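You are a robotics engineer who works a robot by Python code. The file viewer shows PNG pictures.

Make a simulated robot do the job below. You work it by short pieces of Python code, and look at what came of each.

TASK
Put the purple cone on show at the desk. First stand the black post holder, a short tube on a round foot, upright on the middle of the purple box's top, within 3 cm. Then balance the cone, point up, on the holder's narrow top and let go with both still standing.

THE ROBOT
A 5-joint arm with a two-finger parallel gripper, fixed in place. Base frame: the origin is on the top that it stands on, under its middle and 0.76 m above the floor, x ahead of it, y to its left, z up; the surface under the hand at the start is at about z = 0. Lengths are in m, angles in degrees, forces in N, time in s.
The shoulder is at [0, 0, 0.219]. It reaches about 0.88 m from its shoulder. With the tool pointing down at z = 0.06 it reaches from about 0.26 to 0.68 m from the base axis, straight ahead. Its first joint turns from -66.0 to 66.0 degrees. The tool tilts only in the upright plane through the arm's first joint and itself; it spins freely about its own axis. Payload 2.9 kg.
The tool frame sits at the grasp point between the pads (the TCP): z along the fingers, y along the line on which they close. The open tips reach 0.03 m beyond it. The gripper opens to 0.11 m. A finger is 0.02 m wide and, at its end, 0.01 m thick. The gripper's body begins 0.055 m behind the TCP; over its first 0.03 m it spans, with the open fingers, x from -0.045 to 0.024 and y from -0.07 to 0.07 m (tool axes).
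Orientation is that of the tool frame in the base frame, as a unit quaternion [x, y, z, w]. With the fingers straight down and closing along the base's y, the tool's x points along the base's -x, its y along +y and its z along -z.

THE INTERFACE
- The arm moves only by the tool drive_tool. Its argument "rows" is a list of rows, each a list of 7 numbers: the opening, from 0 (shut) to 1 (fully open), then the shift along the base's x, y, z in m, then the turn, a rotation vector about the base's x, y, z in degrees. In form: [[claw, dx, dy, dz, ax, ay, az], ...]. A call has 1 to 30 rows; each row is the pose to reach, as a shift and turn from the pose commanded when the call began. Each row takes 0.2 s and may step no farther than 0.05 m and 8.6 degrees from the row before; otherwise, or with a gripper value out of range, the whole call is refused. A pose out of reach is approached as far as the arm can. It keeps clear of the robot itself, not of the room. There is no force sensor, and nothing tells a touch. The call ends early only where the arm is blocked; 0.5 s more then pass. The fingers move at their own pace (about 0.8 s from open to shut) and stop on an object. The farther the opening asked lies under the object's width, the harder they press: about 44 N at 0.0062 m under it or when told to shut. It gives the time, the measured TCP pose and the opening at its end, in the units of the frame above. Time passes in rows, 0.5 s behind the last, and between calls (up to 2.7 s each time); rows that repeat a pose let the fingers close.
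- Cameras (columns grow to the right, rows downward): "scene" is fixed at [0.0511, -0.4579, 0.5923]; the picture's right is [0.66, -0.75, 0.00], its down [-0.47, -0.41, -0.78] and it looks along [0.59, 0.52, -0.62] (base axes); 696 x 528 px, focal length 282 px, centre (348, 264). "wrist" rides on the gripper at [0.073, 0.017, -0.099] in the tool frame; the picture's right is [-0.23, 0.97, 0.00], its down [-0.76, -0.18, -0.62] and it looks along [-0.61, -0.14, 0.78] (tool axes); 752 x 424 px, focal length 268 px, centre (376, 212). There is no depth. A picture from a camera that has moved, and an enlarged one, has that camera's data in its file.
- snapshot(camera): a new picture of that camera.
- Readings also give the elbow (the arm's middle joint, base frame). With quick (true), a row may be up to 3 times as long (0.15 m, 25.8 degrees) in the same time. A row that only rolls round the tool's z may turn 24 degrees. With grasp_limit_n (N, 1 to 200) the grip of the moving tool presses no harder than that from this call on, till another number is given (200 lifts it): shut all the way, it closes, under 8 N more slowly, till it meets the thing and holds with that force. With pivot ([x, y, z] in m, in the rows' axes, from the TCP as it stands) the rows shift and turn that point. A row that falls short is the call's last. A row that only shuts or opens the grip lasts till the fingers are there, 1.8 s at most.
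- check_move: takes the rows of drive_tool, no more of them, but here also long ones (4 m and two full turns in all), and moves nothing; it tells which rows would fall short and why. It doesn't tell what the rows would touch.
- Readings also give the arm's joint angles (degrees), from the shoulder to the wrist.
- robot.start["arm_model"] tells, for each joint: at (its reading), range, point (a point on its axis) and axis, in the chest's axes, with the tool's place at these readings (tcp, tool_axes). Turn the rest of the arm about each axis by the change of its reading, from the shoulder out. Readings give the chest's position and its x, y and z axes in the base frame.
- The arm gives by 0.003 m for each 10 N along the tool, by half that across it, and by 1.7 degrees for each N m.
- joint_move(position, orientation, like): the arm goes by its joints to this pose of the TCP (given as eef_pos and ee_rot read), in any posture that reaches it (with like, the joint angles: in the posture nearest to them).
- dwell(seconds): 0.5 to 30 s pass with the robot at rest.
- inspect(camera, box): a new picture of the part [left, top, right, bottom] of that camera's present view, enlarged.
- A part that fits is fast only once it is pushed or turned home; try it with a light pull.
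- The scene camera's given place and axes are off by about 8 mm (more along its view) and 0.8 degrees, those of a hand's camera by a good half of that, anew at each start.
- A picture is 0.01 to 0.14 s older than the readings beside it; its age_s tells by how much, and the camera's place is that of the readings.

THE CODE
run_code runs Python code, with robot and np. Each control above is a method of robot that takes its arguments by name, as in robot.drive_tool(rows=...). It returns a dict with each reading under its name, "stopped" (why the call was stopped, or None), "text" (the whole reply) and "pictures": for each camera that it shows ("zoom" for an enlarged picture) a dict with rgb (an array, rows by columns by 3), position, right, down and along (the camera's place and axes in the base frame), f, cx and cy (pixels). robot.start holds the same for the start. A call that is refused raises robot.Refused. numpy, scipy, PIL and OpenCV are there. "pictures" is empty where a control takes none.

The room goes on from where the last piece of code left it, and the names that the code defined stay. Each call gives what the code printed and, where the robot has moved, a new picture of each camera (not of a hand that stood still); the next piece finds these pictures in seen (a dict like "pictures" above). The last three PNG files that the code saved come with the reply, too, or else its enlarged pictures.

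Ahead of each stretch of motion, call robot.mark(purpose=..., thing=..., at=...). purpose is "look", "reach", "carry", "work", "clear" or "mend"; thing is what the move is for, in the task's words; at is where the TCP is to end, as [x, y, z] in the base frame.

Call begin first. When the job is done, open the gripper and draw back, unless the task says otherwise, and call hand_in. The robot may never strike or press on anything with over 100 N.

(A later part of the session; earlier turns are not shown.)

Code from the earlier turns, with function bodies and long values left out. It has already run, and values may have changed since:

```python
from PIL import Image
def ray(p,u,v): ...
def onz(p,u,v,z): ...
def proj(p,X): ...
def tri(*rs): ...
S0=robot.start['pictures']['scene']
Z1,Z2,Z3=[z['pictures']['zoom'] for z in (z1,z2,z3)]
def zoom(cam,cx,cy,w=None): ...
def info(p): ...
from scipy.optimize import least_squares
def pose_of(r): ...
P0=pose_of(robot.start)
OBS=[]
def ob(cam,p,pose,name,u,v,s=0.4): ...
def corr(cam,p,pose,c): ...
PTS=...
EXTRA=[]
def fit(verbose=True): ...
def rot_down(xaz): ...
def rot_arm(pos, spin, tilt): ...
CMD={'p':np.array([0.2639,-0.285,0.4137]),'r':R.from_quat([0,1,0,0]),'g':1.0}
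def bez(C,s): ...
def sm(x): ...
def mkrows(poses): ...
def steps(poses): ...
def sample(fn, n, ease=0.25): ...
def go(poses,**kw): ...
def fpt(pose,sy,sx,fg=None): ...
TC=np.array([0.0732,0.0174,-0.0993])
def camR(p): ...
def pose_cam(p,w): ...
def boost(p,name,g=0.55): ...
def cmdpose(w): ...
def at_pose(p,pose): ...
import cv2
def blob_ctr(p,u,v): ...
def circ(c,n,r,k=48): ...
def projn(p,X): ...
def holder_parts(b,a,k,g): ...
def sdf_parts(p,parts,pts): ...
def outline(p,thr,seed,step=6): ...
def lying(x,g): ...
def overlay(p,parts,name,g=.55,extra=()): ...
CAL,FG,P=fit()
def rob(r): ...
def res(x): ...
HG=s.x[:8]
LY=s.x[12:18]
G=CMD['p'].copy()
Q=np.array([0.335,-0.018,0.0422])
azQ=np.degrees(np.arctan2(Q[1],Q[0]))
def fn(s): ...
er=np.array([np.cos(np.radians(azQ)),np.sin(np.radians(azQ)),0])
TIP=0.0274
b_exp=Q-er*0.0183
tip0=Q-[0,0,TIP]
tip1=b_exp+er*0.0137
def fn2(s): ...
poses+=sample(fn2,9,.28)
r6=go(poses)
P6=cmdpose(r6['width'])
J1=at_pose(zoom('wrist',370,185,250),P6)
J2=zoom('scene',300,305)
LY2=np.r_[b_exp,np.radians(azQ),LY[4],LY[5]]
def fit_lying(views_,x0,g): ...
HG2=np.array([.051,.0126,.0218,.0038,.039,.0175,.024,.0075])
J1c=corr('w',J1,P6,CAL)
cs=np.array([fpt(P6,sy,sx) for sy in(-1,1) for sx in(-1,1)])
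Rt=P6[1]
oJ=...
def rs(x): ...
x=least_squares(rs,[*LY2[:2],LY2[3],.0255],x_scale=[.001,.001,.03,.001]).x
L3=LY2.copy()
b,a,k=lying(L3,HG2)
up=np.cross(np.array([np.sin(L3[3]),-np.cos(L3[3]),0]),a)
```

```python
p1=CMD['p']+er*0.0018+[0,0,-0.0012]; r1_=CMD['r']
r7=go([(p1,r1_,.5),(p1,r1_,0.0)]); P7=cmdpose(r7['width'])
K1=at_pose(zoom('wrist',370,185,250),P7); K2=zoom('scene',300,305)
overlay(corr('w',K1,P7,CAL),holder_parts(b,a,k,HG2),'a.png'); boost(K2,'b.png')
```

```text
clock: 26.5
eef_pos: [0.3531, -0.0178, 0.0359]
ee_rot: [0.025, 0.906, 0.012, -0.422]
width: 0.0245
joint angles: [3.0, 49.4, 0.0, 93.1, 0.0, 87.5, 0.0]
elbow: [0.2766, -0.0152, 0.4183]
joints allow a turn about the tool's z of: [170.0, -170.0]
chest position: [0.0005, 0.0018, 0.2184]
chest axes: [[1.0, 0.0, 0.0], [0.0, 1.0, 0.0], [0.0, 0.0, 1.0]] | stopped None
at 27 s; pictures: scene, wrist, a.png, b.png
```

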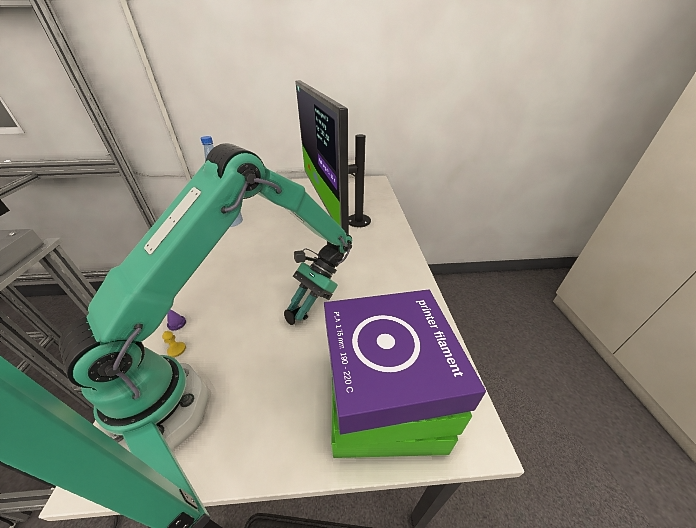

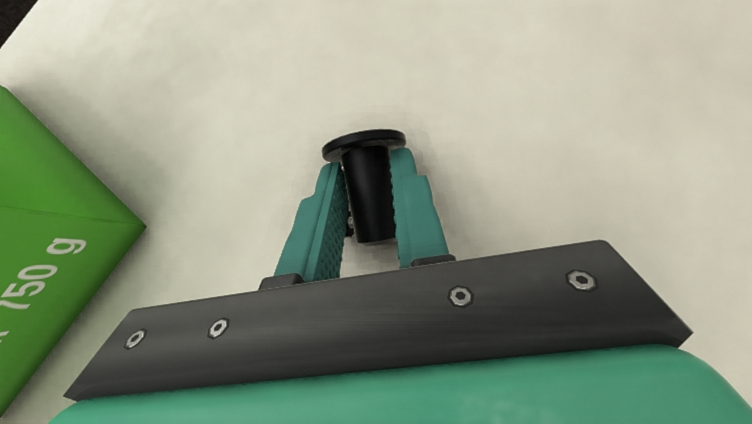

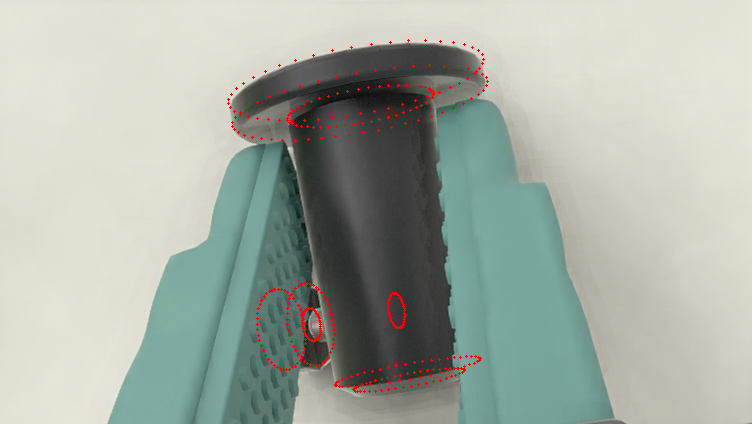

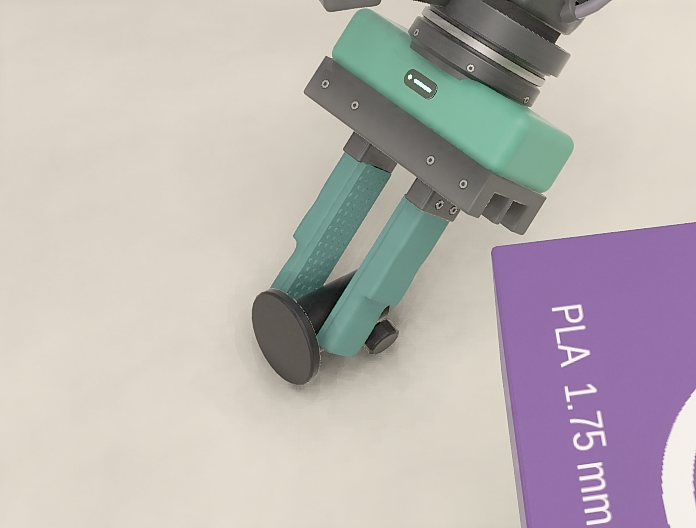

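```python
BT=P7[1].T@(b-P7[0]); BT[1]=0; AT=P7[1].T@a; TH=np.degrees(np.arctan2(-AT[0],-AT[2])); print(BT,AT,TH)
BC=(P['A']+P['B']+P['C']+P['D'])/4; print(BC)
f0=CMD['p']+CMD['r'].apply(BT)
def cyl(p): return np.array([np.hypot(p[0],p[1]),np.degrees(np.arctan2(p[1],p[0])),p[2]])
def uncyl(c): return np.array([c[0]*np.cos(np.radians(c[1])),c[0]*np.sin(np.radians(c[1])),c[2]])
c0=cyl(f0); c1=cyl(BC+[0,0,.02]); print(c0,c1)
C=[c0,c0+[0,0,.12],[.35,c0[1],.27],[.40,c0[1]-3,.33],[.445,-35,.30],[c1[0],c1[1],.275],c1]
def fn(s):
    f=uncyl(bez(C,s)); r=rot_arm(f,180,50+(-TH-50)*np.clip((s-.04)/.8,0,1)); return (f-r.apply(BT),r,0.0)
poses=sample(fn,22,.2); print(steps(poses))
for p,r,g in poses: print(cyl(p+r.apply(BT)),round(np.degrees(np.arccos(-r.apply([0,0,1])[2]))),'cam',p+r.apply(TC))
print(robot.check_move(rows=mkrows(poses))['text'])
```

```text
[0.0139 0.     0.0335] [-0.79   -0.0048 -0.6131] 52.187566854985754
[ 0.314  -0.3207  0.202 ]
[ 0.319  -3.0756  0.0259] [  0.4489 -45.601    0.222 ]
(np.float64(0.04144778588998219), np.float64(7.159756943563348))
[ 0.3191 -3.0756  0.0307] 50 cam [ 0.3831 -0.0032  0.1614]
[ 0.3194 -3.0768  0.0449] 50 cam [ 0.3834 -0.0032  0.1756]
[ 0.3205 -3.0898  0.0672] 48 cam [ 0.3795 -0.0031  0.2003]
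[ 0.3234 -3.1598  0.0971] 42 cam [ 0.3695 -0.003   0.2351]
[ 0.3292 -3.4284  0.1344] 35 cam [ 0.358 -0.004  0.277]
[ 0.3371 -4.0306  0.1692] 28 cam [ 0.3479 -0.0071  0.3142]
[ 0.3466 -5.0874  0.2   ] 21 cam [ 0.3393 -0.0127  0.3452]
[ 0.3572 -6.6789  0.2263] 14 cam [ 0.3318 -0.0213  0.3695]
[ 0.3683 -8.8248  0.2476] 7 cam [ 0.3251 -0.0329  0.3868]
[  0.3795 -11.4872   0.264 ] 1 cam [ 0.3187 -0.047   0.3975]
[  0.3904 -14.5872   0.2759] 6 cam [ 0.3121 -0.0633  0.4021]
[  0.4008 -18.0271   0.2838] 12 cam [ 0.3049 -0.0809  0.4012]
[  0.4104 -21.7044   0.2881] 18 cam [ 0.2968 -0.0994  0.3956]
[  0.419  -25.5184   0.2892] 24 cam [ 0.2876 -0.118   0.3858]
[  0.4268 -29.3681   0.2876] 30 cam [ 0.2774 -0.1361  0.3723]
[  0.4335 -33.1459   0.2836] 36 cam [ 0.2665 -0.1532  0.3552]
[  0.439  -36.7274   0.2772] 43 cam [ 0.2552 -0.1687  0.3348]
[  0.4434 -39.9587   0.2687] 49 cam [ 0.2444 -0.182   0.311 ]
[  0.4466 -42.8129   0.257 ] 52 cam [ 0.2358 -0.1947  0.2916]
[  0.4485 -44.9736   0.2401] 52 cam [ 0.2296 -0.2048  0.2747]
[  0.4488 -45.564    0.2268] 52 cam [ 0.2278 -0.2074  0.2614]
[  0.4489 -45.601    0.222 ] 52 cam [ 0.2276 -0.2076  0.2566]
every row is in reach
at 27 s; pictures: scene, wrist
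```

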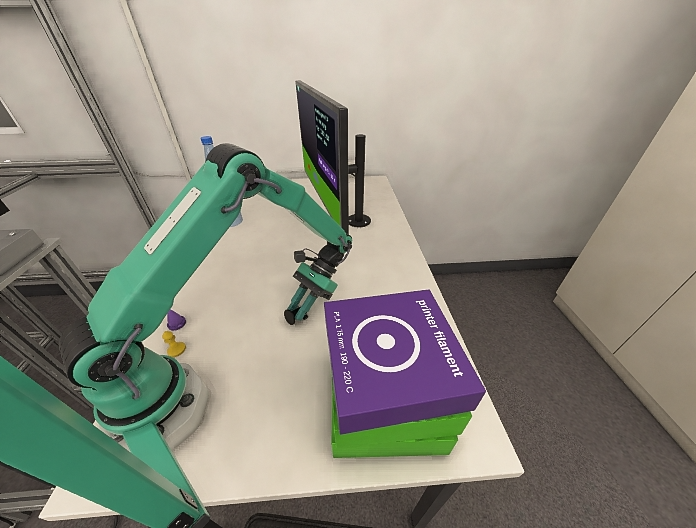

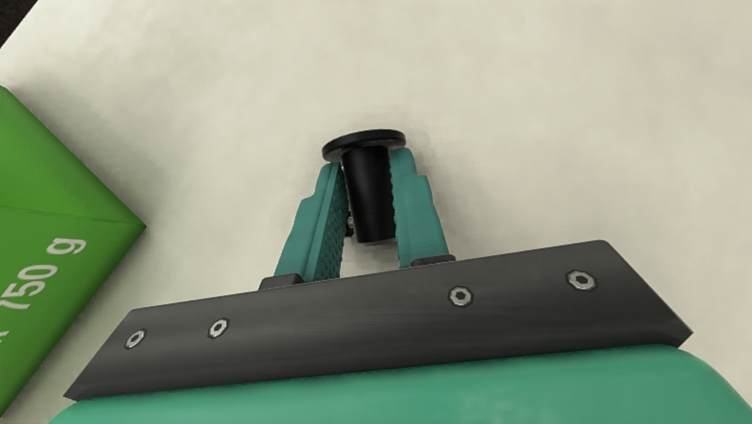

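```python
robot.mark(purpose='carry',thing='black post holder',at=[float(v) for v in poses[-1][0]-[0,0,.02]])
r8=go(poses); P8=cmdpose(r8['width'])
L1=at_pose(zoom('wrist',370,165,250),P8); L2=zoom('scene',390,325)
bb=P8[0]+P8[1]@BT; aa=np.array([0,0,1.]); kk=P8[1]@(P7[1].T@k)
dotc=circ(P['dot'],[0,0,1],.0135)
overlay(corr('w',L1,P8,CAL),holder_parts(bb,aa,kk,HG2),'a.png',extra=[dotc]); overlay(corr('s',L2,P8,CAL),holder_parts(bb,aa,kk,HG2),'b.png',extra=[dotc])
```

```text
clock: 31.4
eef_pos: [0.3003, -0.3072, 0.254]
ee_rot: [0.348, 0.829, -0.169, 0.403]
width: 0.0245
joint angles: [45.6, -7.6, 0.0, 134.8, 0.0, 0.8, 0.0]
elbow: [-0.0116, 0.0115, 0.5602]
joints allow a turn about the tool's z of: [170.0, -170.0]
chest position: [0.0005, 0.0018, 0.2184]
chest axes: [[1.0, 0.0, 0.0], [0.0, 1.0, 0.0], [0.0, 0.0, 1.0]] | stopped None
at 31 s; pictures: scene, wrist, a.png, b.png
```

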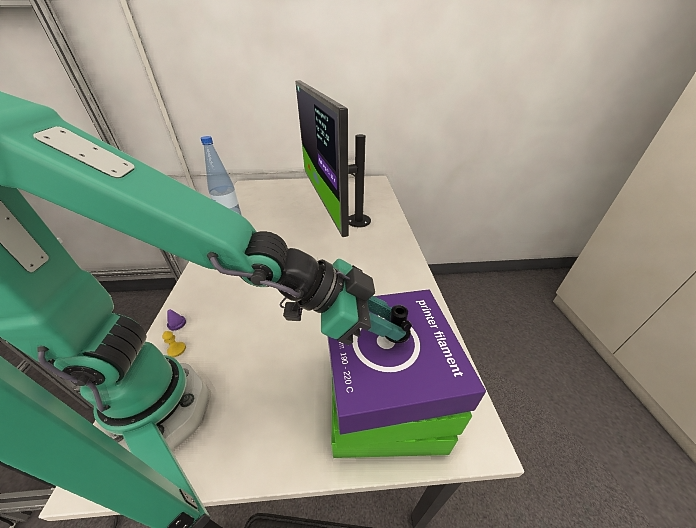

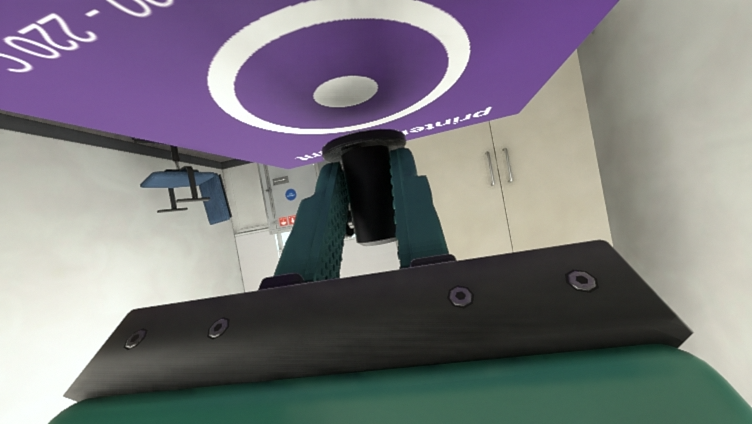

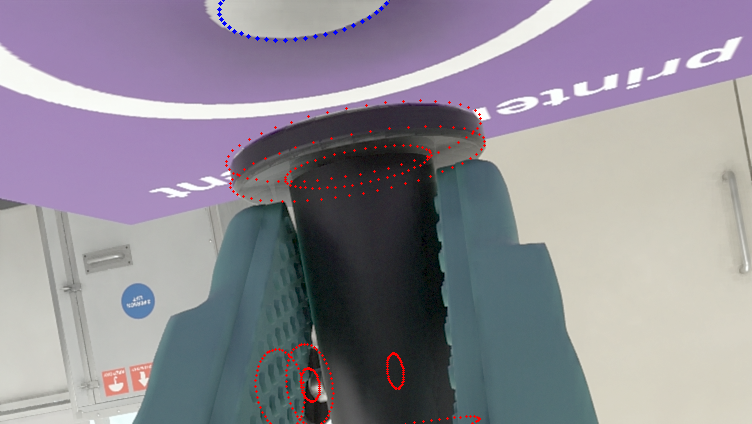

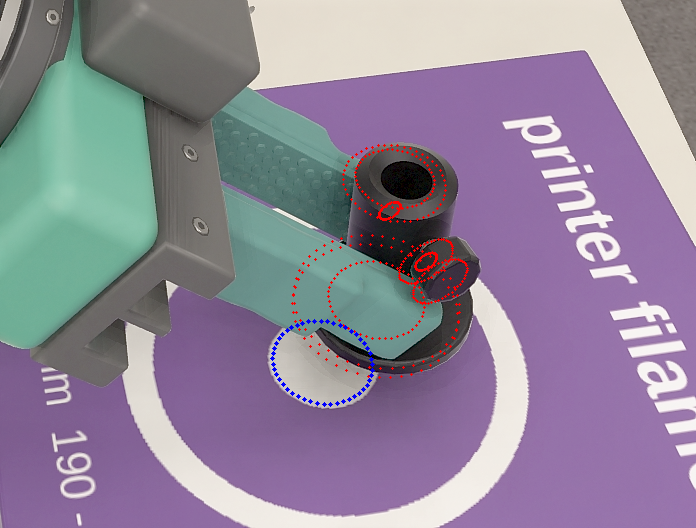

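```python
M1=at_pose(zoom('wrist',346,91),P8); M2=at_pose(zoom('wrist',519,113),P8); M3=at_pose(zoom('wrist',288,167),P8)
Image.fromarray(np.vstack([M1['rgb'],M2['rgb'],M3['rgb']])).save('a.png')
for M,n in((M1,'dot'),(M2,'B'),(M3,'C')): print(n,proj(corr('w',M,P8,CAL),P[n]))
m=(M1['rgb'][:,:,1]>110).astype(np.uint8); n_,l,st,c=cv2.connectedComponentsWithStats(m); print(c[l[212,376]]+.5)
U=projn(corr('w',M1,P8,CAL),circ(P['dot'],[0,0,1],.0145,200)); mm=cv2.moments(U.astype(np.float32)); print('pred centroid',mm['m10']/mm['m00'],mm['m01']/mm['m00'],mm['m00'],st[l[212,376]])
for pic,pose in((J2,P6),(K2,P7),(L2,P8)):
    print([proj(corr('s',pic,pose,CAL),fpt(pose,sy,sx)).round(0).tolist() for sy in(-1,1) for sx in(-1,1)])
```

```text
dot [382.6226 239.9579]
B [369.8223 220.9862]
C [381.5388 226.5569]
[372.9245 214.802 ]
pred centroid 380.2649516299971 230.48974640032517 50034.24494343484 [  176   120   394   190 56269]
[[371.0, 374.0], [343.0, 368.0], [279.0, 296.0], [251.0, 288.0]]
[[346.0, 349.0], [319.0, 343.0], [309.0, 318.0], [282.0, 311.0]]
[[432.0, 292.0], [378.0, 333.0], [410.0, 212.0], [360.0, 253.0]]
at 31 s; pictures: a.png
```

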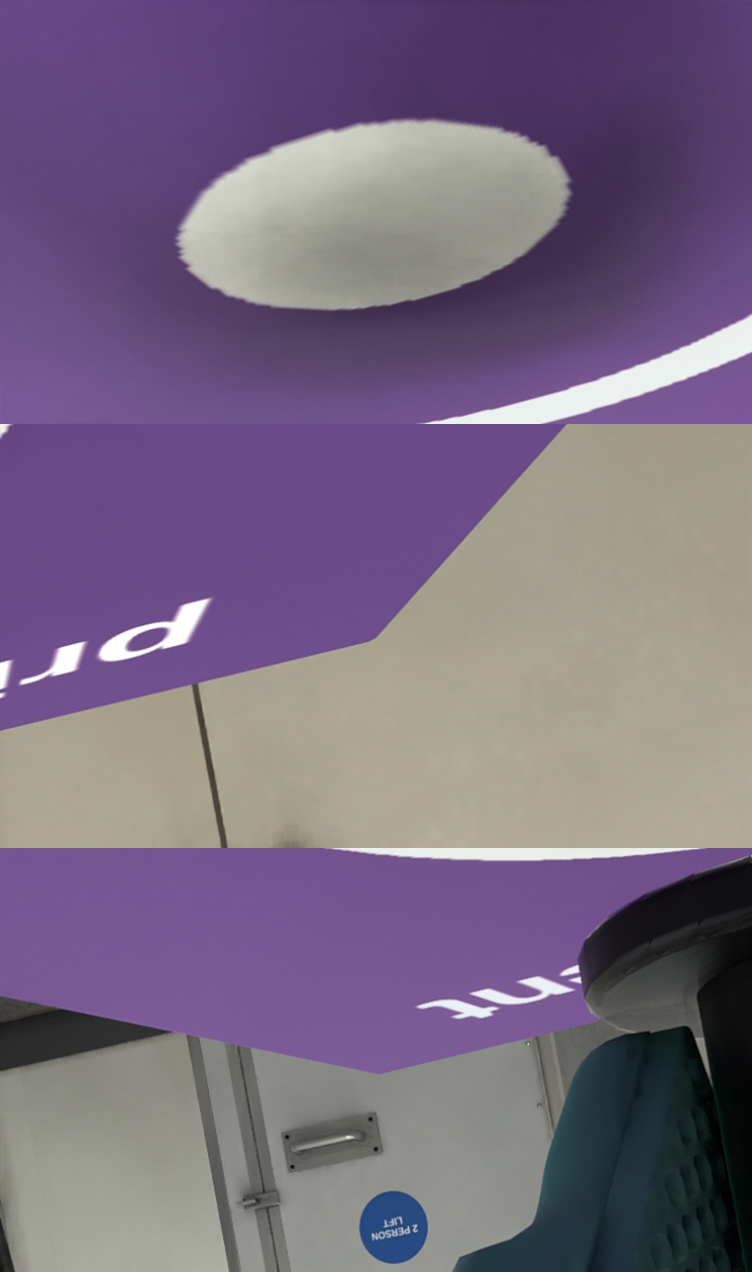

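```python
ob('w',M1,P8,'dot',375.3,224.3,.5); ob('w',M2,P8,'B',376,215,.5); ob('w',M3,P8,'C',380,226,.5)
PTS['t_top']=list(BT+AT*.051); PTS['t_foot']=list(BT)
K1c=corr('w',K1,P7,CAL)
u=proj(K1c,b+a*.051)+[0,3]; ob('w',K1,P7,'t_top',*u,.6)
u=proj(K1c,b)+[0,2]; ob('w',K1,P7,'t_foot',*u,.6)
ob('s',K2,P7,'t_foot',284,338,.4); ob('s',L2,P8,'t_top',406,180,.4)
EXTRA[:]=[lambda P:list((P['t_top']-P['t_foot']-AT*.051)/.0007)]
def fit(verbose=True):
    names=list(PTS)
    def unpack(x): return x[:12],x[12:15],{n:x[15+3*i:18+3*i] for i,n in enumerate(names)}
    def res(x):
        c,fg,P=unpack(x); r=[]
        for cam,p,pose,n,u,v,s in OBS:
            if n[0]=='f' and n[1] in '+-':
                w=pose[2] if len(pose)>2 else .11
                X=pose[0]+pose[1]@np.array([(1 if n[2]=='+' else -1)*fg[0],(1 if n[1]=='+' else -1)*(w/2+fg[1]),fg[2]])
            elif n[:2]=='t_': X=pose[0]+pose[1]@P[n]
            else: X=P[n]
            sc=p['f']/(282.1 if cam=='s' else 268.2)
            r+=list((proj(corr(cam,p,pose,c),X)-[u,v])/sc/s)
        r+=list(c[:3]/.007)+list(c[3:6]/np.radians(.6))+list(c[6:9]/.004)+list(c[9:12]/np.radians(.35))
        r+=[(fg[0]-.01)/.001,fg[1]/.0015,(fg[2]-.03)/.002]
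        for n in 'ABCD': r.append((P[n][2]-P['dot'][2])/.0005)
        r+=list((P['htop']-P['hfoot'])[:2]/.0005)+[(P['hfoot'][2]-.004)/.003]
        r+=list((P['A']+P['C']-P['B']-P['D'])[:2]/.001)+[(P['B']-P['A'])@(P['D']-P['A'])/.2/.001]
        for e in EXTRA: r+=list(e(P))
        return np.array(r)
    x0=np.r_[np.zeros(12),.01,0,.03,np.concatenate([PTS[n] for n in names])]
    s=least_squares(res,x0,x_scale=.01)
    c,fg,P=unpack(s.x); sd=np.sqrt(np.diag(np.linalg.inv(s.jac.T@s.jac)))
    if verbose:
        print('cost',s.cost,'\nscene',c[:3],np.degrees(c[3:6]),'\nwrist',c[6:9],np.degrees(c[9:]),'\nfinger',fg)
        for i,n in enumerate(names): print(n,P[n],sd[15+3*i:18+3*i])
        print([(o[0],o[3],np.round(s.fun[2*i:2*i+2],1).tolist()) for i,o in enumerate(OBS) if np.abs(s.fun[2*i:2*i+2]).max()>1.2])
    return c,fg,P
CAL,FG,P=fit()
BC=(P['A']+P['B']+P['C']+P['D'])/4
ft=P8[0]+P8[1]@P['t_foot']; print('foot',ft,'box',BC,'gap',ft[2]-P['dot'][2],'axis',P8[1]@(P['t_top']-P['t_foot'])/.051)
Sc=corr('s',Z2,P0,CAL);print('cone',onz(Sc,322,212,.005),'pawn',onz(Sc,320,410,.005))
```

```text
cost 12.513827796081628 
scene [ 0.0018  0.006  -0.0057] [ 0.0865  0.3949 -0.2215] 
wrist [-0.0037  0.0022  0.0052] [-0.0479 -0.2566 -0.0492] 
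finger [0.0098 0.0008 0.0291]
htop [ 0.3166 -0.0878  0.0516] [0.0002 0.0003 0.0009]
hfoot [ 0.3165 -0.0875  0.0023] [0.0003 0.0004 0.0013]
knob [ 0.3252 -0.1114  0.0429] [0.0016 0.0018 0.0042]
dot [ 0.304  -0.3126  0.2006] [0.0002 0.0003 0.0004]
A [ 0.3007 -0.1744  0.2006] [0.0005 0.0005 0.0006]
B [ 0.4601 -0.3075  0.2009] [0.0007 0.0004 0.0004]
C [ 0.3271 -0.4668  0.2008] [0.0004 0.0007 0.0005]
D [ 0.1682 -0.3335  0.2005] [0.0006 0.0005 0.0005]
t_top [-0.0273 -0.0002  0.0045] [0.0006 0.0003 0.0005]
t_foot [0.0133 0.0002 0.0358] [0.0005 0.0003 0.0007]
[('w', 'B', [-1.6, -1.2])]
foot [ 0.3157 -0.3222  0.2212] box [ 0.314  -0.3206  0.2007] gap 0.020590383280901625 axis [-0.0037 -0.0068  1.0035]
cone [0.1199 0.2079 0.005 ] pawn [0.0838 0.1267 0.005 ]
at 31 s; pictures: none, as the robot has not moved
```

```python
p0=CMD['p'].copy(); r0=CMD['r']; d=np.array([-0.0015,0.0015,-0.021])
poses=[(p0+d*s,r0,0.0) for s in(.25,.6,.85,.96,1)]
r9=go(poses); P9=cmdpose(r9['width'])
N1=at_pose(zoom('wrist',370,150,200),P9); N2=zoom('scene',390,335)
boost(N1,'a.png',.7); boost(N2,'b.png',.7)
# cone shape from the scene camera
N3=zoom('scene',176,322,50); boost(N3,'c.png',.8); print(info(N3))
```

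```text
clock: 32.9
eef_pos: [0.2994, -0.3047, 0.2326]
ee_rot: [0.348, 0.828, -0.17, 0.404]
width: 0.0245
joint angles: [45.6, -5.7, 0.0, 137.1, 0.0, -3.4, 0.0]
elbow: [-0.0047, 0.0042, 0.5602]
joints allow a turn about the tool's z of: [170.0, -170.0]
chest position: [0.0005, 0.0018, 0.2184]
chest axes: [[1.0, 0.0, 0.0], [0.0, 1.0, 0.0], [0.0, 0.0, 1.0]] | stopped None
{'f': 3919.4, 'cx': 2737.9, 'cy': -541.9}
at 33 s; pictures: scene, wrist, a.png, b.png, c.png
```

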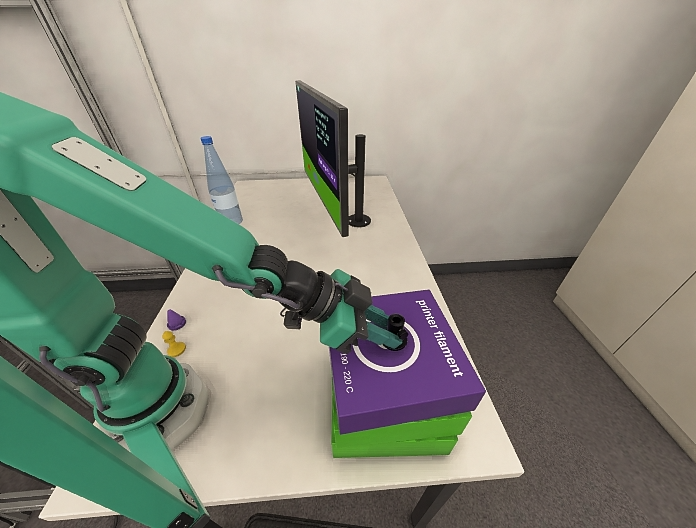

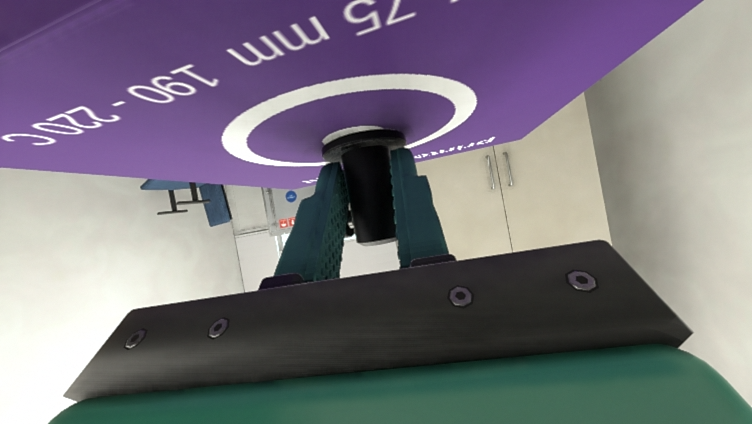

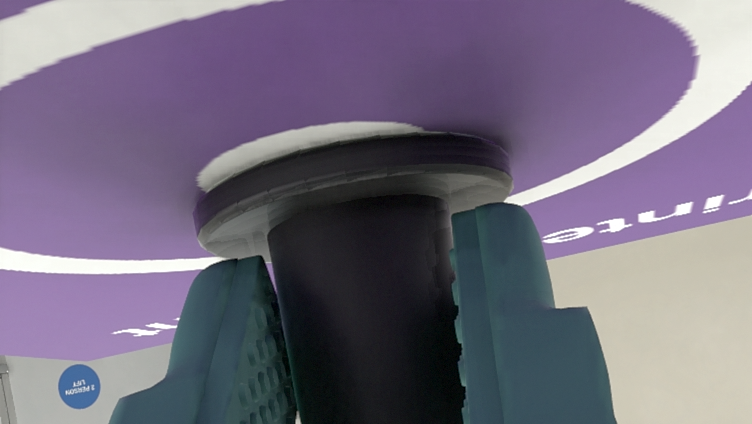

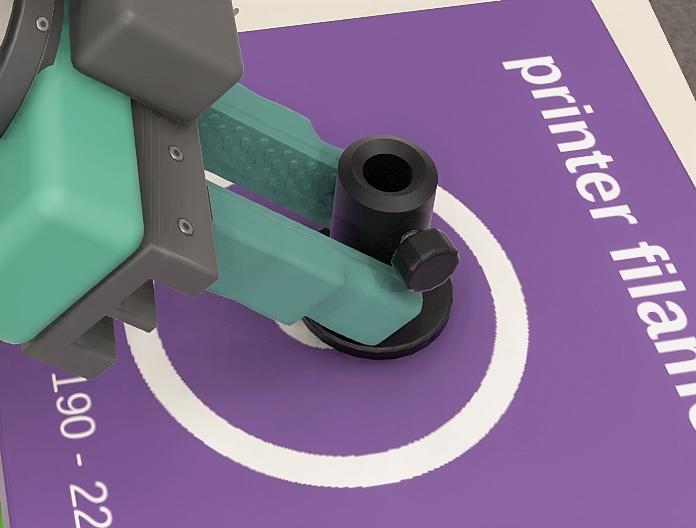

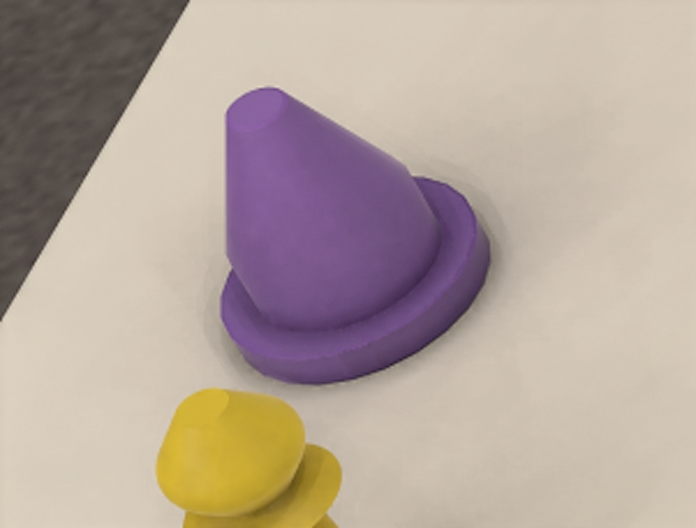

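```python
N3c=corr('s',N3,P0,CAL)
ez=np.array([0,0,1.])
def cone_parts(b,g,a=ez):
    rf,hf,rc,hc,rt,H=g
    return [np.r_[circ(b,a,rf),circ(b+a*hf,a,rf)],np.r_[circ(b+a*hf,a,rc),circ(b+a*hc,a,rc),circ(b+a*H,a,rt)]]
def d_circ(p,c,r,pts,a=ez):
    U=projn(p,circ(c,a,r,120)); E=ConvexHull(U).equations; return (np.array(pts,float)@E[:,:2].T+E[:,2]).max(1)
from scipy.spatial import ConvexHull
oC=np.array([(226,120),(226,180),(226,250),(234,272),(220,300),(226,330),(245,362),(280,379),(320,384),(380,372),(440,338),(475,298),(490,258),(476,210),(450,184),(420,176),(405,164),(350,130),(290,93),(265,87),(240,98)],float)
def rs(x):
    b_=np.r_[x[:2],0.0]; g=x[2:]
    return np.r_[sdf_parts(N3c,cone_parts(b_,g),oC),
      d_circ(N3c,b_+ez*g[1],g[0],[(260,350),(300,358),(350,349),(410,320),(455,277),(474,235)]),
      d_circ(N3c,b_+ez*g[1],g[2],[(270,322),(310,331),(360,319),(410,287),(438,243)]),
      d_circ(N3c,b_+ez*g[5],g[4],[(250,134),(275,124),(288,103),(228,118),(265,88)])]
x=least_squares(rs,[.12,.208,.025,.007,.02,.017,.006,.05],x_scale=.001).x
CB=np.r_[x[:2],0]; CG=x[2:]; print(CB,cyl(CB),'rf,hf,rc,hc,rt,H',CG,np.round(rs(x)))
overlay(N3c,cone_parts(CB,CG),'a.png',.8)
print('pawn',onz(corr('s',Z2,P0,CAL),320,410,.005),'bottle',onz(corr('s',S0,P0,CAL),231,220,0))
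```

```text
[0.1204 0.2092 0.    ] [ 0.2414 60.0712  0.    ] rf,hf,rc,hc,rt,H [0.0219 0.0081 0.0157 0.0228 0.0053 0.051 ] [-0. -1.  0. -4.  1.  1.  2. -2. -0.  2.  1. -1. -1.  2.  1.  0.  1. -0.
  1.  2.  1. -3.  1.  2.  1. -1. -2.  2.  1. -1. -2. -2.  2.  2. -3. -2.
  1.]
pawn [0.0838 0.1267 0.005 ] bottle [0.5112 0.5959 0.    ]
at 33 s; pictures: a.png
```

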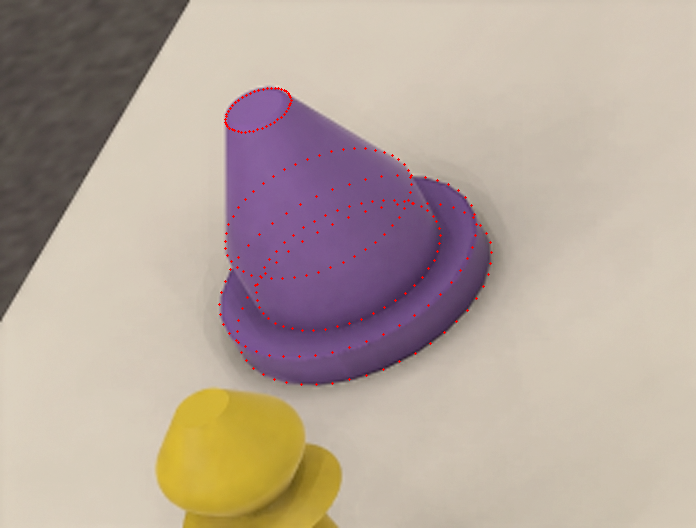

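```python
p0=CMD['p'].copy(); r0=CMD['r']; zt=r0.apply([0,0,1]); p1=p0-zt*0.055+[0,0,.015]
robot.mark(purpose='clear',thing='black post holder',at=[float(v) for v in p1])
poses=[(p0,r0,.6)]+sample(lambda s:(p0-zt*0.055*s+np.array([0,0,.015])*s*s,r0,.6),5,.35)
r10=go(poses); P10=cmdpose(r10['width'])
O1=at_pose(zoom('wrist',360,90,200),P10); O2=zoom('scene',390,335)
boost(O1,'a.png',.7); boost(O2,'b.png',.7)
```

```text
clock: 35.0
eef_pos: [0.2692, -0.275, 0.2809]
ee_rot: [0.347, 0.827, -0.171, 0.407]
width: 0.0659
joint angles: [45.6, -18.9, 0.0, 139.0, 0.0, 7.7, 0.0]
elbow: [-0.0623, 0.0576, 0.5505]
joints allow a turn about the tool's z of: [170.0, -170.0]
chest position: [0.0005, 0.0018, 0.2184]
chest axes: [[1.0, 0.0, 0.0], [0.0, 1.0, 0.0], [0.0, 0.0, 1.0]] | stopped None
at 35 s; pictures: scene, wrist, a.png, b.png
```

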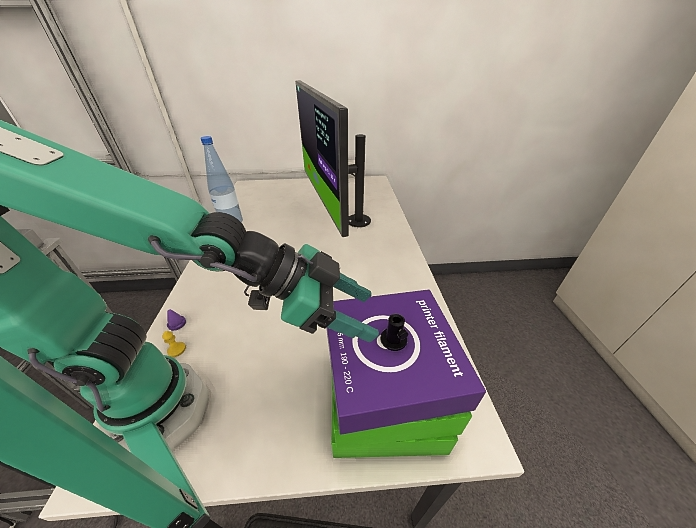

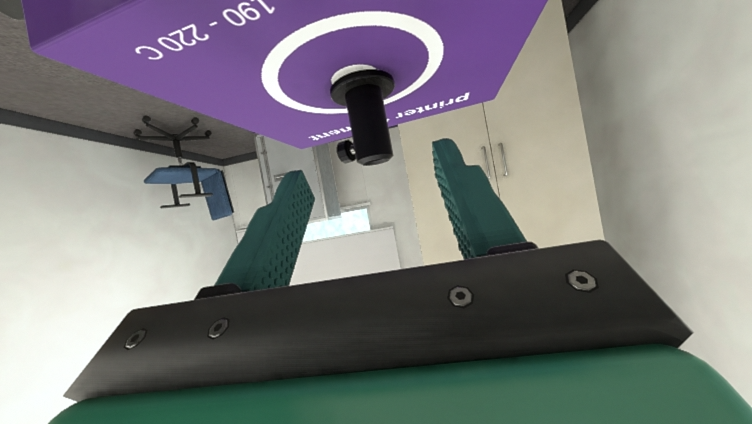

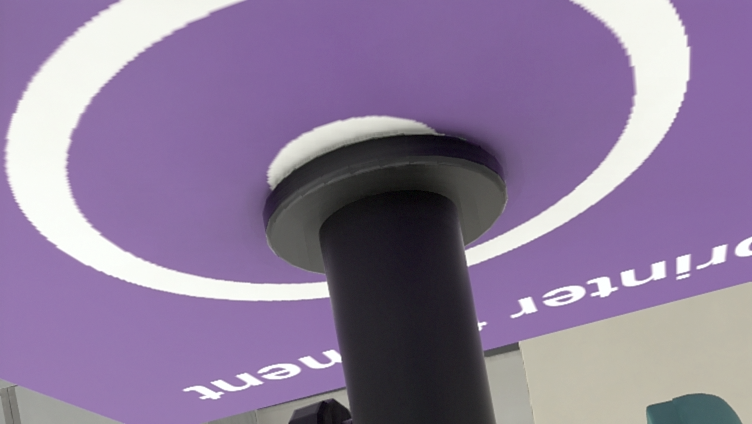

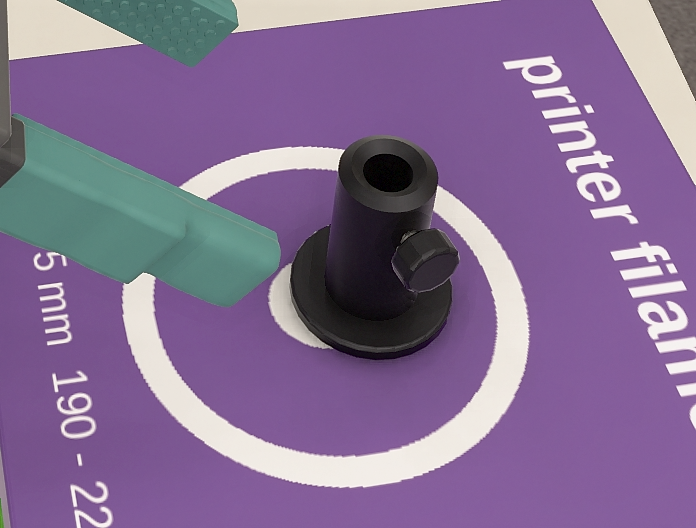

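```python
O3=at_pose(zoom('wrist',368,150,130),P10); boost(O3,'a.png',.6)
O2c=corr('s',O2,P10,CAL)
HT=onz(O2c,387.5,173.5,P['dot'][2]+.051); HF=onz(O2c,372,290,P['dot'][2]+.004); print('top',HT,'foot',HF,'box',BC, 'from grip',P9[0]+P9[1]@P['t_top'])
print(proj(corr('w',O3,P10,CAL),HT))
TIP=FG[2]
t0=cyl(CMD['p']+CMD['r'].apply([0,0,TIP])); cc=cyl(CB); TI=8
t1=np.array([cc[0]+0.078*np.tan(np.radians(TI)),cc[1],0.09]); print(t0,t1)
C=[t0,[.37,t0[1]+8,.31],[.33,-5,.33],[.29,50,.27],[t1[0]+.012,t1[1],.17],t1]
def fn(s):
    f=uncyl(bez(C,s)); r=rot_arm(f,180,-TH+(TI+TH)*sm(s/.8)); return (f-r.apply([0,0,TIP]),r,.6)
poses=sample(fn,22,.2); print(steps(poses))
for p,r,g in poses[::2]: print(cyl(p+r.apply([0,0,TIP])),round(np.degrees(np.arccos(-r.apply([0,0,1])[2]))),'cam',cyl(p+r.apply(TC)))
rG=rot_arm(CB,180,TI); pG=CB+[0,0,.012]-rG.apply([0,0,TIP])
print(robot.check_move(rows=mkrows(poses+[(pG,rG,.6)]))['text'])
```

```text
top [ 0.3138 -0.3209  0.2516] foot [ 0.3135 -0.3218  0.2046] box [ 0.314  -0.3206  0.2007] from grip [ 0.314  -0.321   0.2514]
[418.0542 281.4731]
[  0.4083 -45.6041   0.2635] [ 0.2523 60.0712  0.09  ]
(np.float64(0.04457704426583366), np.float64(7.692157469445167))
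[  0.406  -45.0786   0.2663] 52 cam [  0.2603 -41.2455   0.2873]
[  0.3906 -39.9094   0.2822] 50 cam [  0.2459 -35.8511   0.3086]
[  0.3694 -28.314    0.2959] 43 cam [  0.2292 -23.9602   0.3405]
[  0.3519 -15.6027   0.2987] 34 cam [  0.22   -11.0672   0.3641]
[ 0.3367 -2.9417  0.2943] 25 cam [0.2163 1.6714 0.379 ]
[0.3225 9.7514 0.2837] 17 cam [ 0.2164 14.3638  0.3858]
[ 0.3086 22.5434  0.2667] 8 cam [ 0.2188 27.1045  0.3836]
[ 0.2941 35.5658  0.241 ] 0 cam [ 0.2219 40.064   0.3696]
[ 0.2771 49.2     0.1978] 7 cam [ 0.2208 53.7202  0.3342]
[ 0.2603 58.5607  0.1343] 8 cam [ 0.2064 63.3961  0.2716]
[ 0.2531 60.0549  0.095 ] 8 cam [ 0.1992 65.0648  0.2323]
every row is in reach
at 35 s; pictures: scene, wrist, a.png
```

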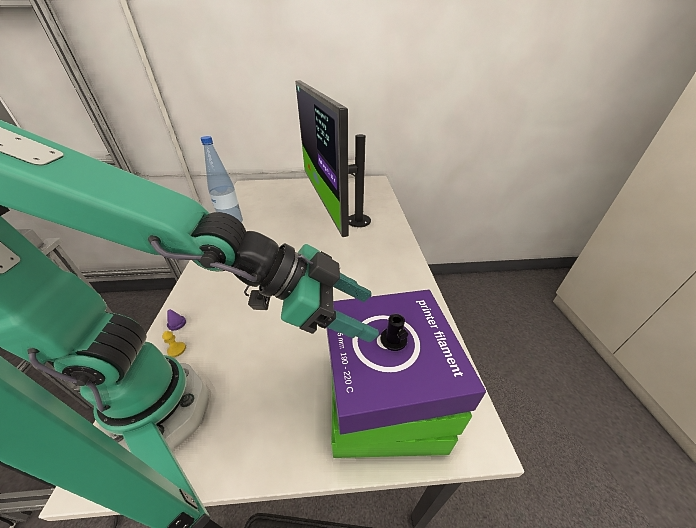

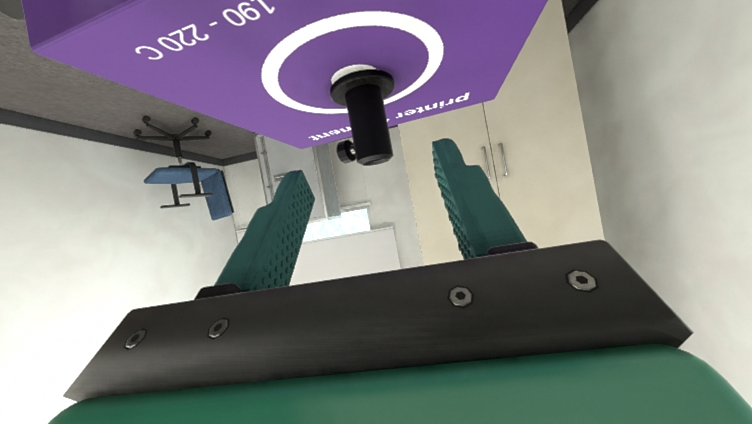

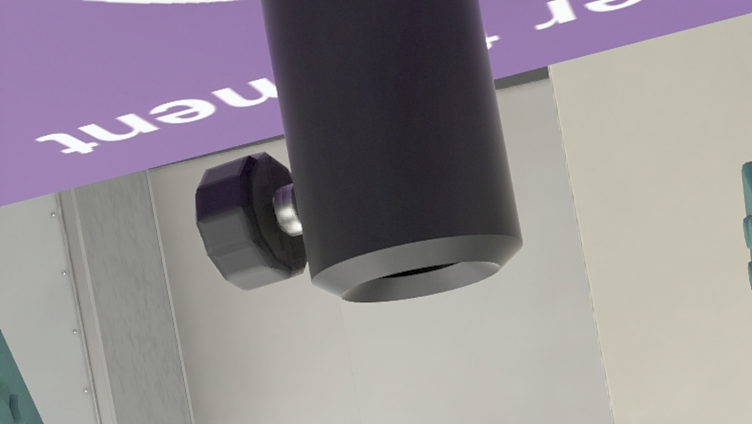

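```python
robot.mark(purpose='reach',thing='purple cone',at=[float(v) for v in pG])
r11=go(poses); P11=cmdpose(r11['width'])
W11=at_pose(robot.snapshot(camera='wrist')['pictures']['wrist'],P11)
u=proj(corr('w',W11,P11,CAL),CB+[0,0,.02])
Q1=at_pose(zoom('wrist',u[0],u[1],200),P11)
overlay(corr('w',Q1,P11,CAL),cone_parts(CB,CG),'a.png',.9); boost(Q1,'b.png',.9)
```

```text
clock: 40.0
eef_pos: [0.128, 0.2229, 0.1187]
ee_rot: [-0.497, 0.865, -0.036, -0.06]
width: 0.0659
joint angles: [-60.2, 2.1, 0.0, 137.4, 0.0, 48.5, 0.4]
elbow: [0.0185, 0.0379, 0.5587]
joints allow a turn about the tool's z of: [170.0, -170.0]
chest position: [0.0005, 0.0018, 0.2184]
chest axes: [[1.0, 0.0, 0.0], [0.0, 1.0, 0.0], [0.0, 0.0, 1.0]] | stopped None
at 40 s; pictures: scene, wrist, a.png, b.png
```

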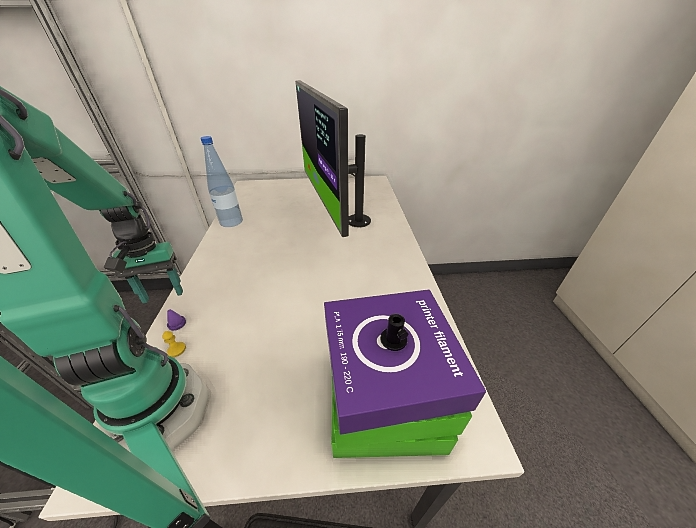

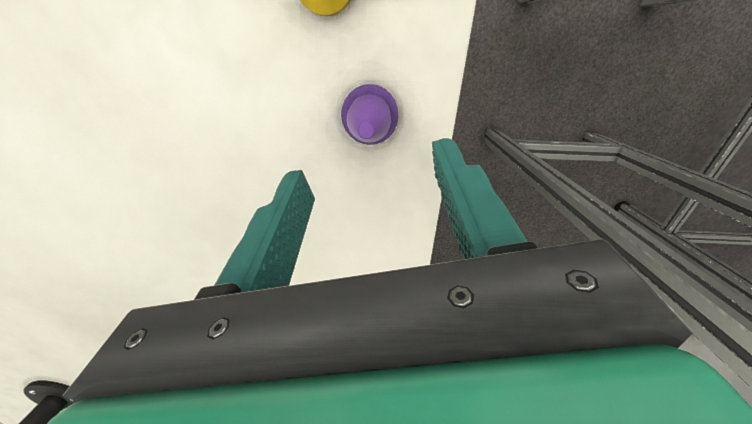

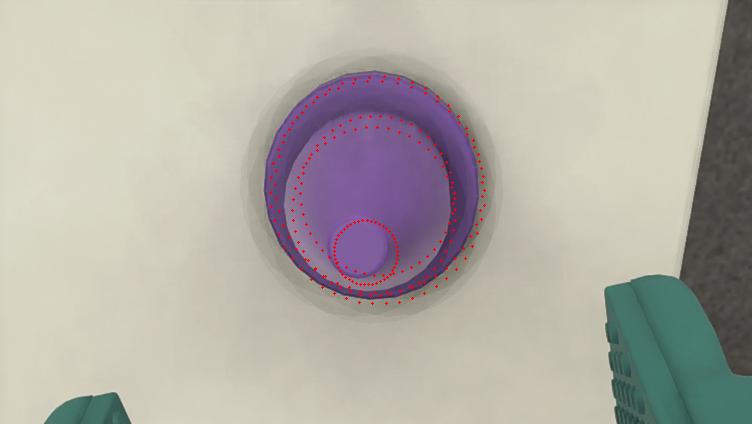

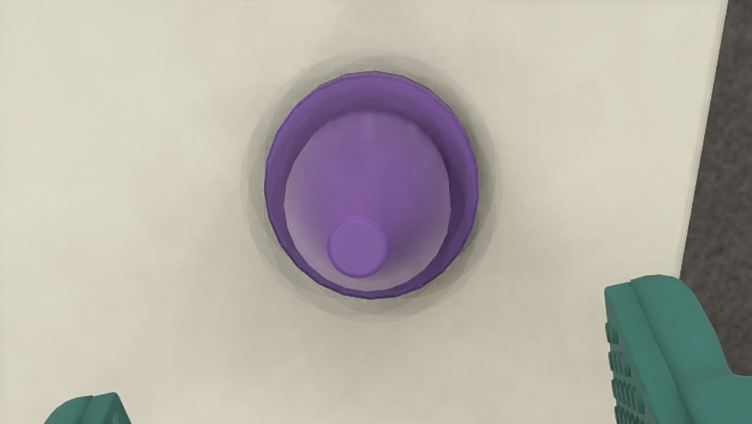

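```python
Q1c=corr('w',Q1,P11,CAL)
def cone_parts2(b,g,a=ez):
    rf,hf,rc0,rc,hc,rt,H=g
    return [np.r_[circ(b,a,rf),circ(b+a*hf,a,rf)],np.r_[circ(b+a*hf,a,rc0),circ(b+a*hc,a,rc),circ(b+a*H,a,rt)]]
oQ=np.array([(264.5,188),(479.5,188),(372,71),(372,298.5),(292,108),(446,103),(452,264),(296,267)],float)
def rs(x):
    b_=np.r_[x[:2],0.0]; g=x[2:9]; bs=b_+np.r_[x[9:11],0]
    return np.r_[sdf_parts(N3c,cone_parts2(bs,g),oC)/2,
      d_circ(N3c,bs+ez*g[1],g[0],[(260,350),(300,358),(350,349),(410,320),(455,277),(474,235)])/2,
      d_circ(N3c,bs+ez*g[1],g[2],[(270,322),(310,331),(360,319),(410,287),(438,243)])/2,
      d_circ(N3c,bs+ez*g[6],g[5],[(250,134),(275,124),(288,103),(228,118),(265,88)])/2,
      sdf_parts(Q1c,cone_parts2(b_,g),oQ),
      d_circ(Q1c,b_+ez*g[4],g[3],[(285,205),(450,203),(368,291),(308,263),(428,262),(312,138),(425,138)]),
      d_circ(Q1c,b_+ez*g[6],g[5],[(329,247),(387,247),(358,277),(358,218)]),x[9:11]/.002]
x=least_squares(rs,[*CB[:2],.022,.008,.0157,.016,.022,.005,.051,0,0],x_scale=.001).x
CB2=np.r_[x[:2],0]; CG2=x[2:9]; print(CB2,cyl(CB2),'rf,hf,rc0,rc,hc,rt,H',CG2,x[9:],np.round(rs(x)))
overlay(Q1c,cone_parts2(CB2,CG2),'a.png',.9); overlay(N3c,cone_parts2(CB2+np.r_[x[9:],0],CG2),'b.png',.9)
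```

```text
[0.1207 0.2075 0.    ] [ 0.2401 59.826   0.    ] rf,hf,rc0,rc,hc,rt,H [0.022  0.008  0.0156 0.0162 0.0206 0.005  0.0512] [-0.0002  0.0017] [ 1.  1.  0. -2.  0.  0.  1. -1. -0.  1.  1. -1. -1.  1.  0.  0.  0.  1.
  1.  1.  1. -2.  0.  1.  0. -1. -1.  1.  0. -0. -1. -1.  2.  2.  0. -0.
  1. -1.  1. -0. -1.  1.  0.  1.  1. -1. -2.  1.  0. -2. -0.  2. -1. -1.
 -0. -1. -0.  1.]
at 40 s; pictures: a.png, b.png
```

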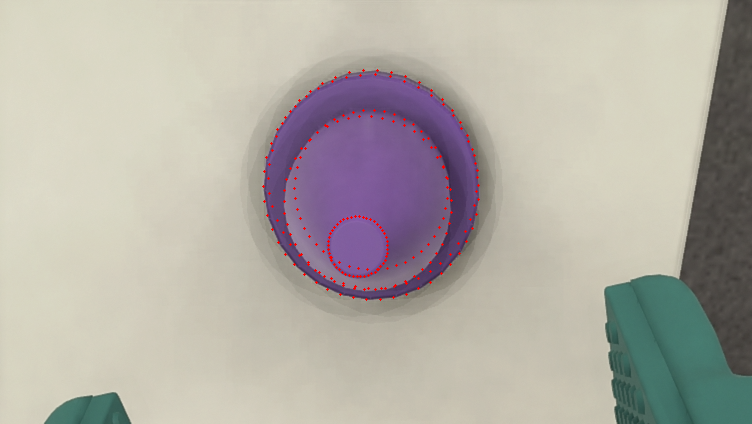

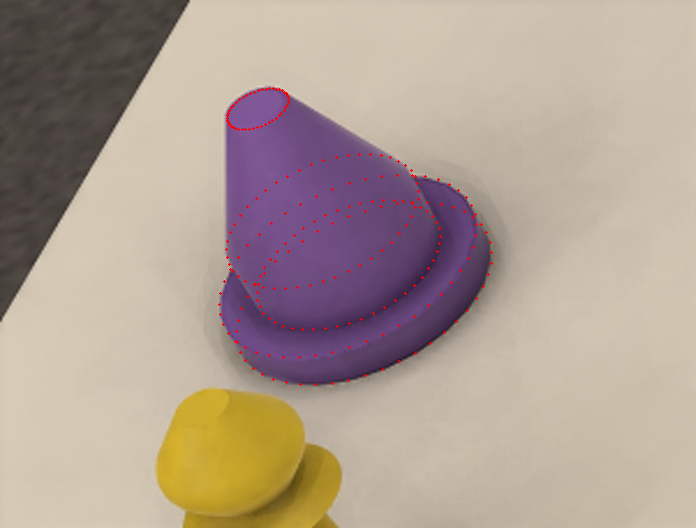

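```python
rG=rot_arm(CB2,180,TI); tG=CB2+[0,0,.012]
a0=cyl(CMD['p']+CMD['r'].apply([0,0,TIP])); a1=cyl(tG); a1[0]-=.0004
def fn(s):
    f=uncyl(a0+(a1-a0)*np.array([s,sm(s/.5),s])); r=rot_arm(f,180,TI); return (f-r.apply([0,0,TIP]),r,.6)
poses=sample(fn,6,.35); poses.append((poses[-1][0],poses[-1][1],0.0))
r12=go(poses); P12=cmdpose(r12['width'])
R1=at_pose(zoom('wrist',370,165,250),P12); R2=zoom('scene',170,310,90)
overlay(corr('w',R1,P12,CAL),cone_parts2(CB2,CG2),'a.png',.9); boost(R2,'b.png',.8)
```

```text
clock: 42.1
eef_pos: [0.1223, 0.2099, 0.0403]
ee_rot: [-0.497, 0.865, -0.035, -0.061]
width: 0.0305
joint angles: [-59.8, 14.3, 0.0, 142.7, 0.0, 31.0, 0.1]
elbow: [0.0549, 0.0994, 0.5429]
joints allow a turn about the tool's z of: [170.0, -170.0]
chest position: [0.0005, 0.0018, 0.2184]
chest axes: [[1.0, 0.0, 0.0], [0.0, 1.0, 0.0], [0.0, 0.0, 1.0]] | stopped None
at 42 s; pictures: scene, wrist, a.png, b.png
```

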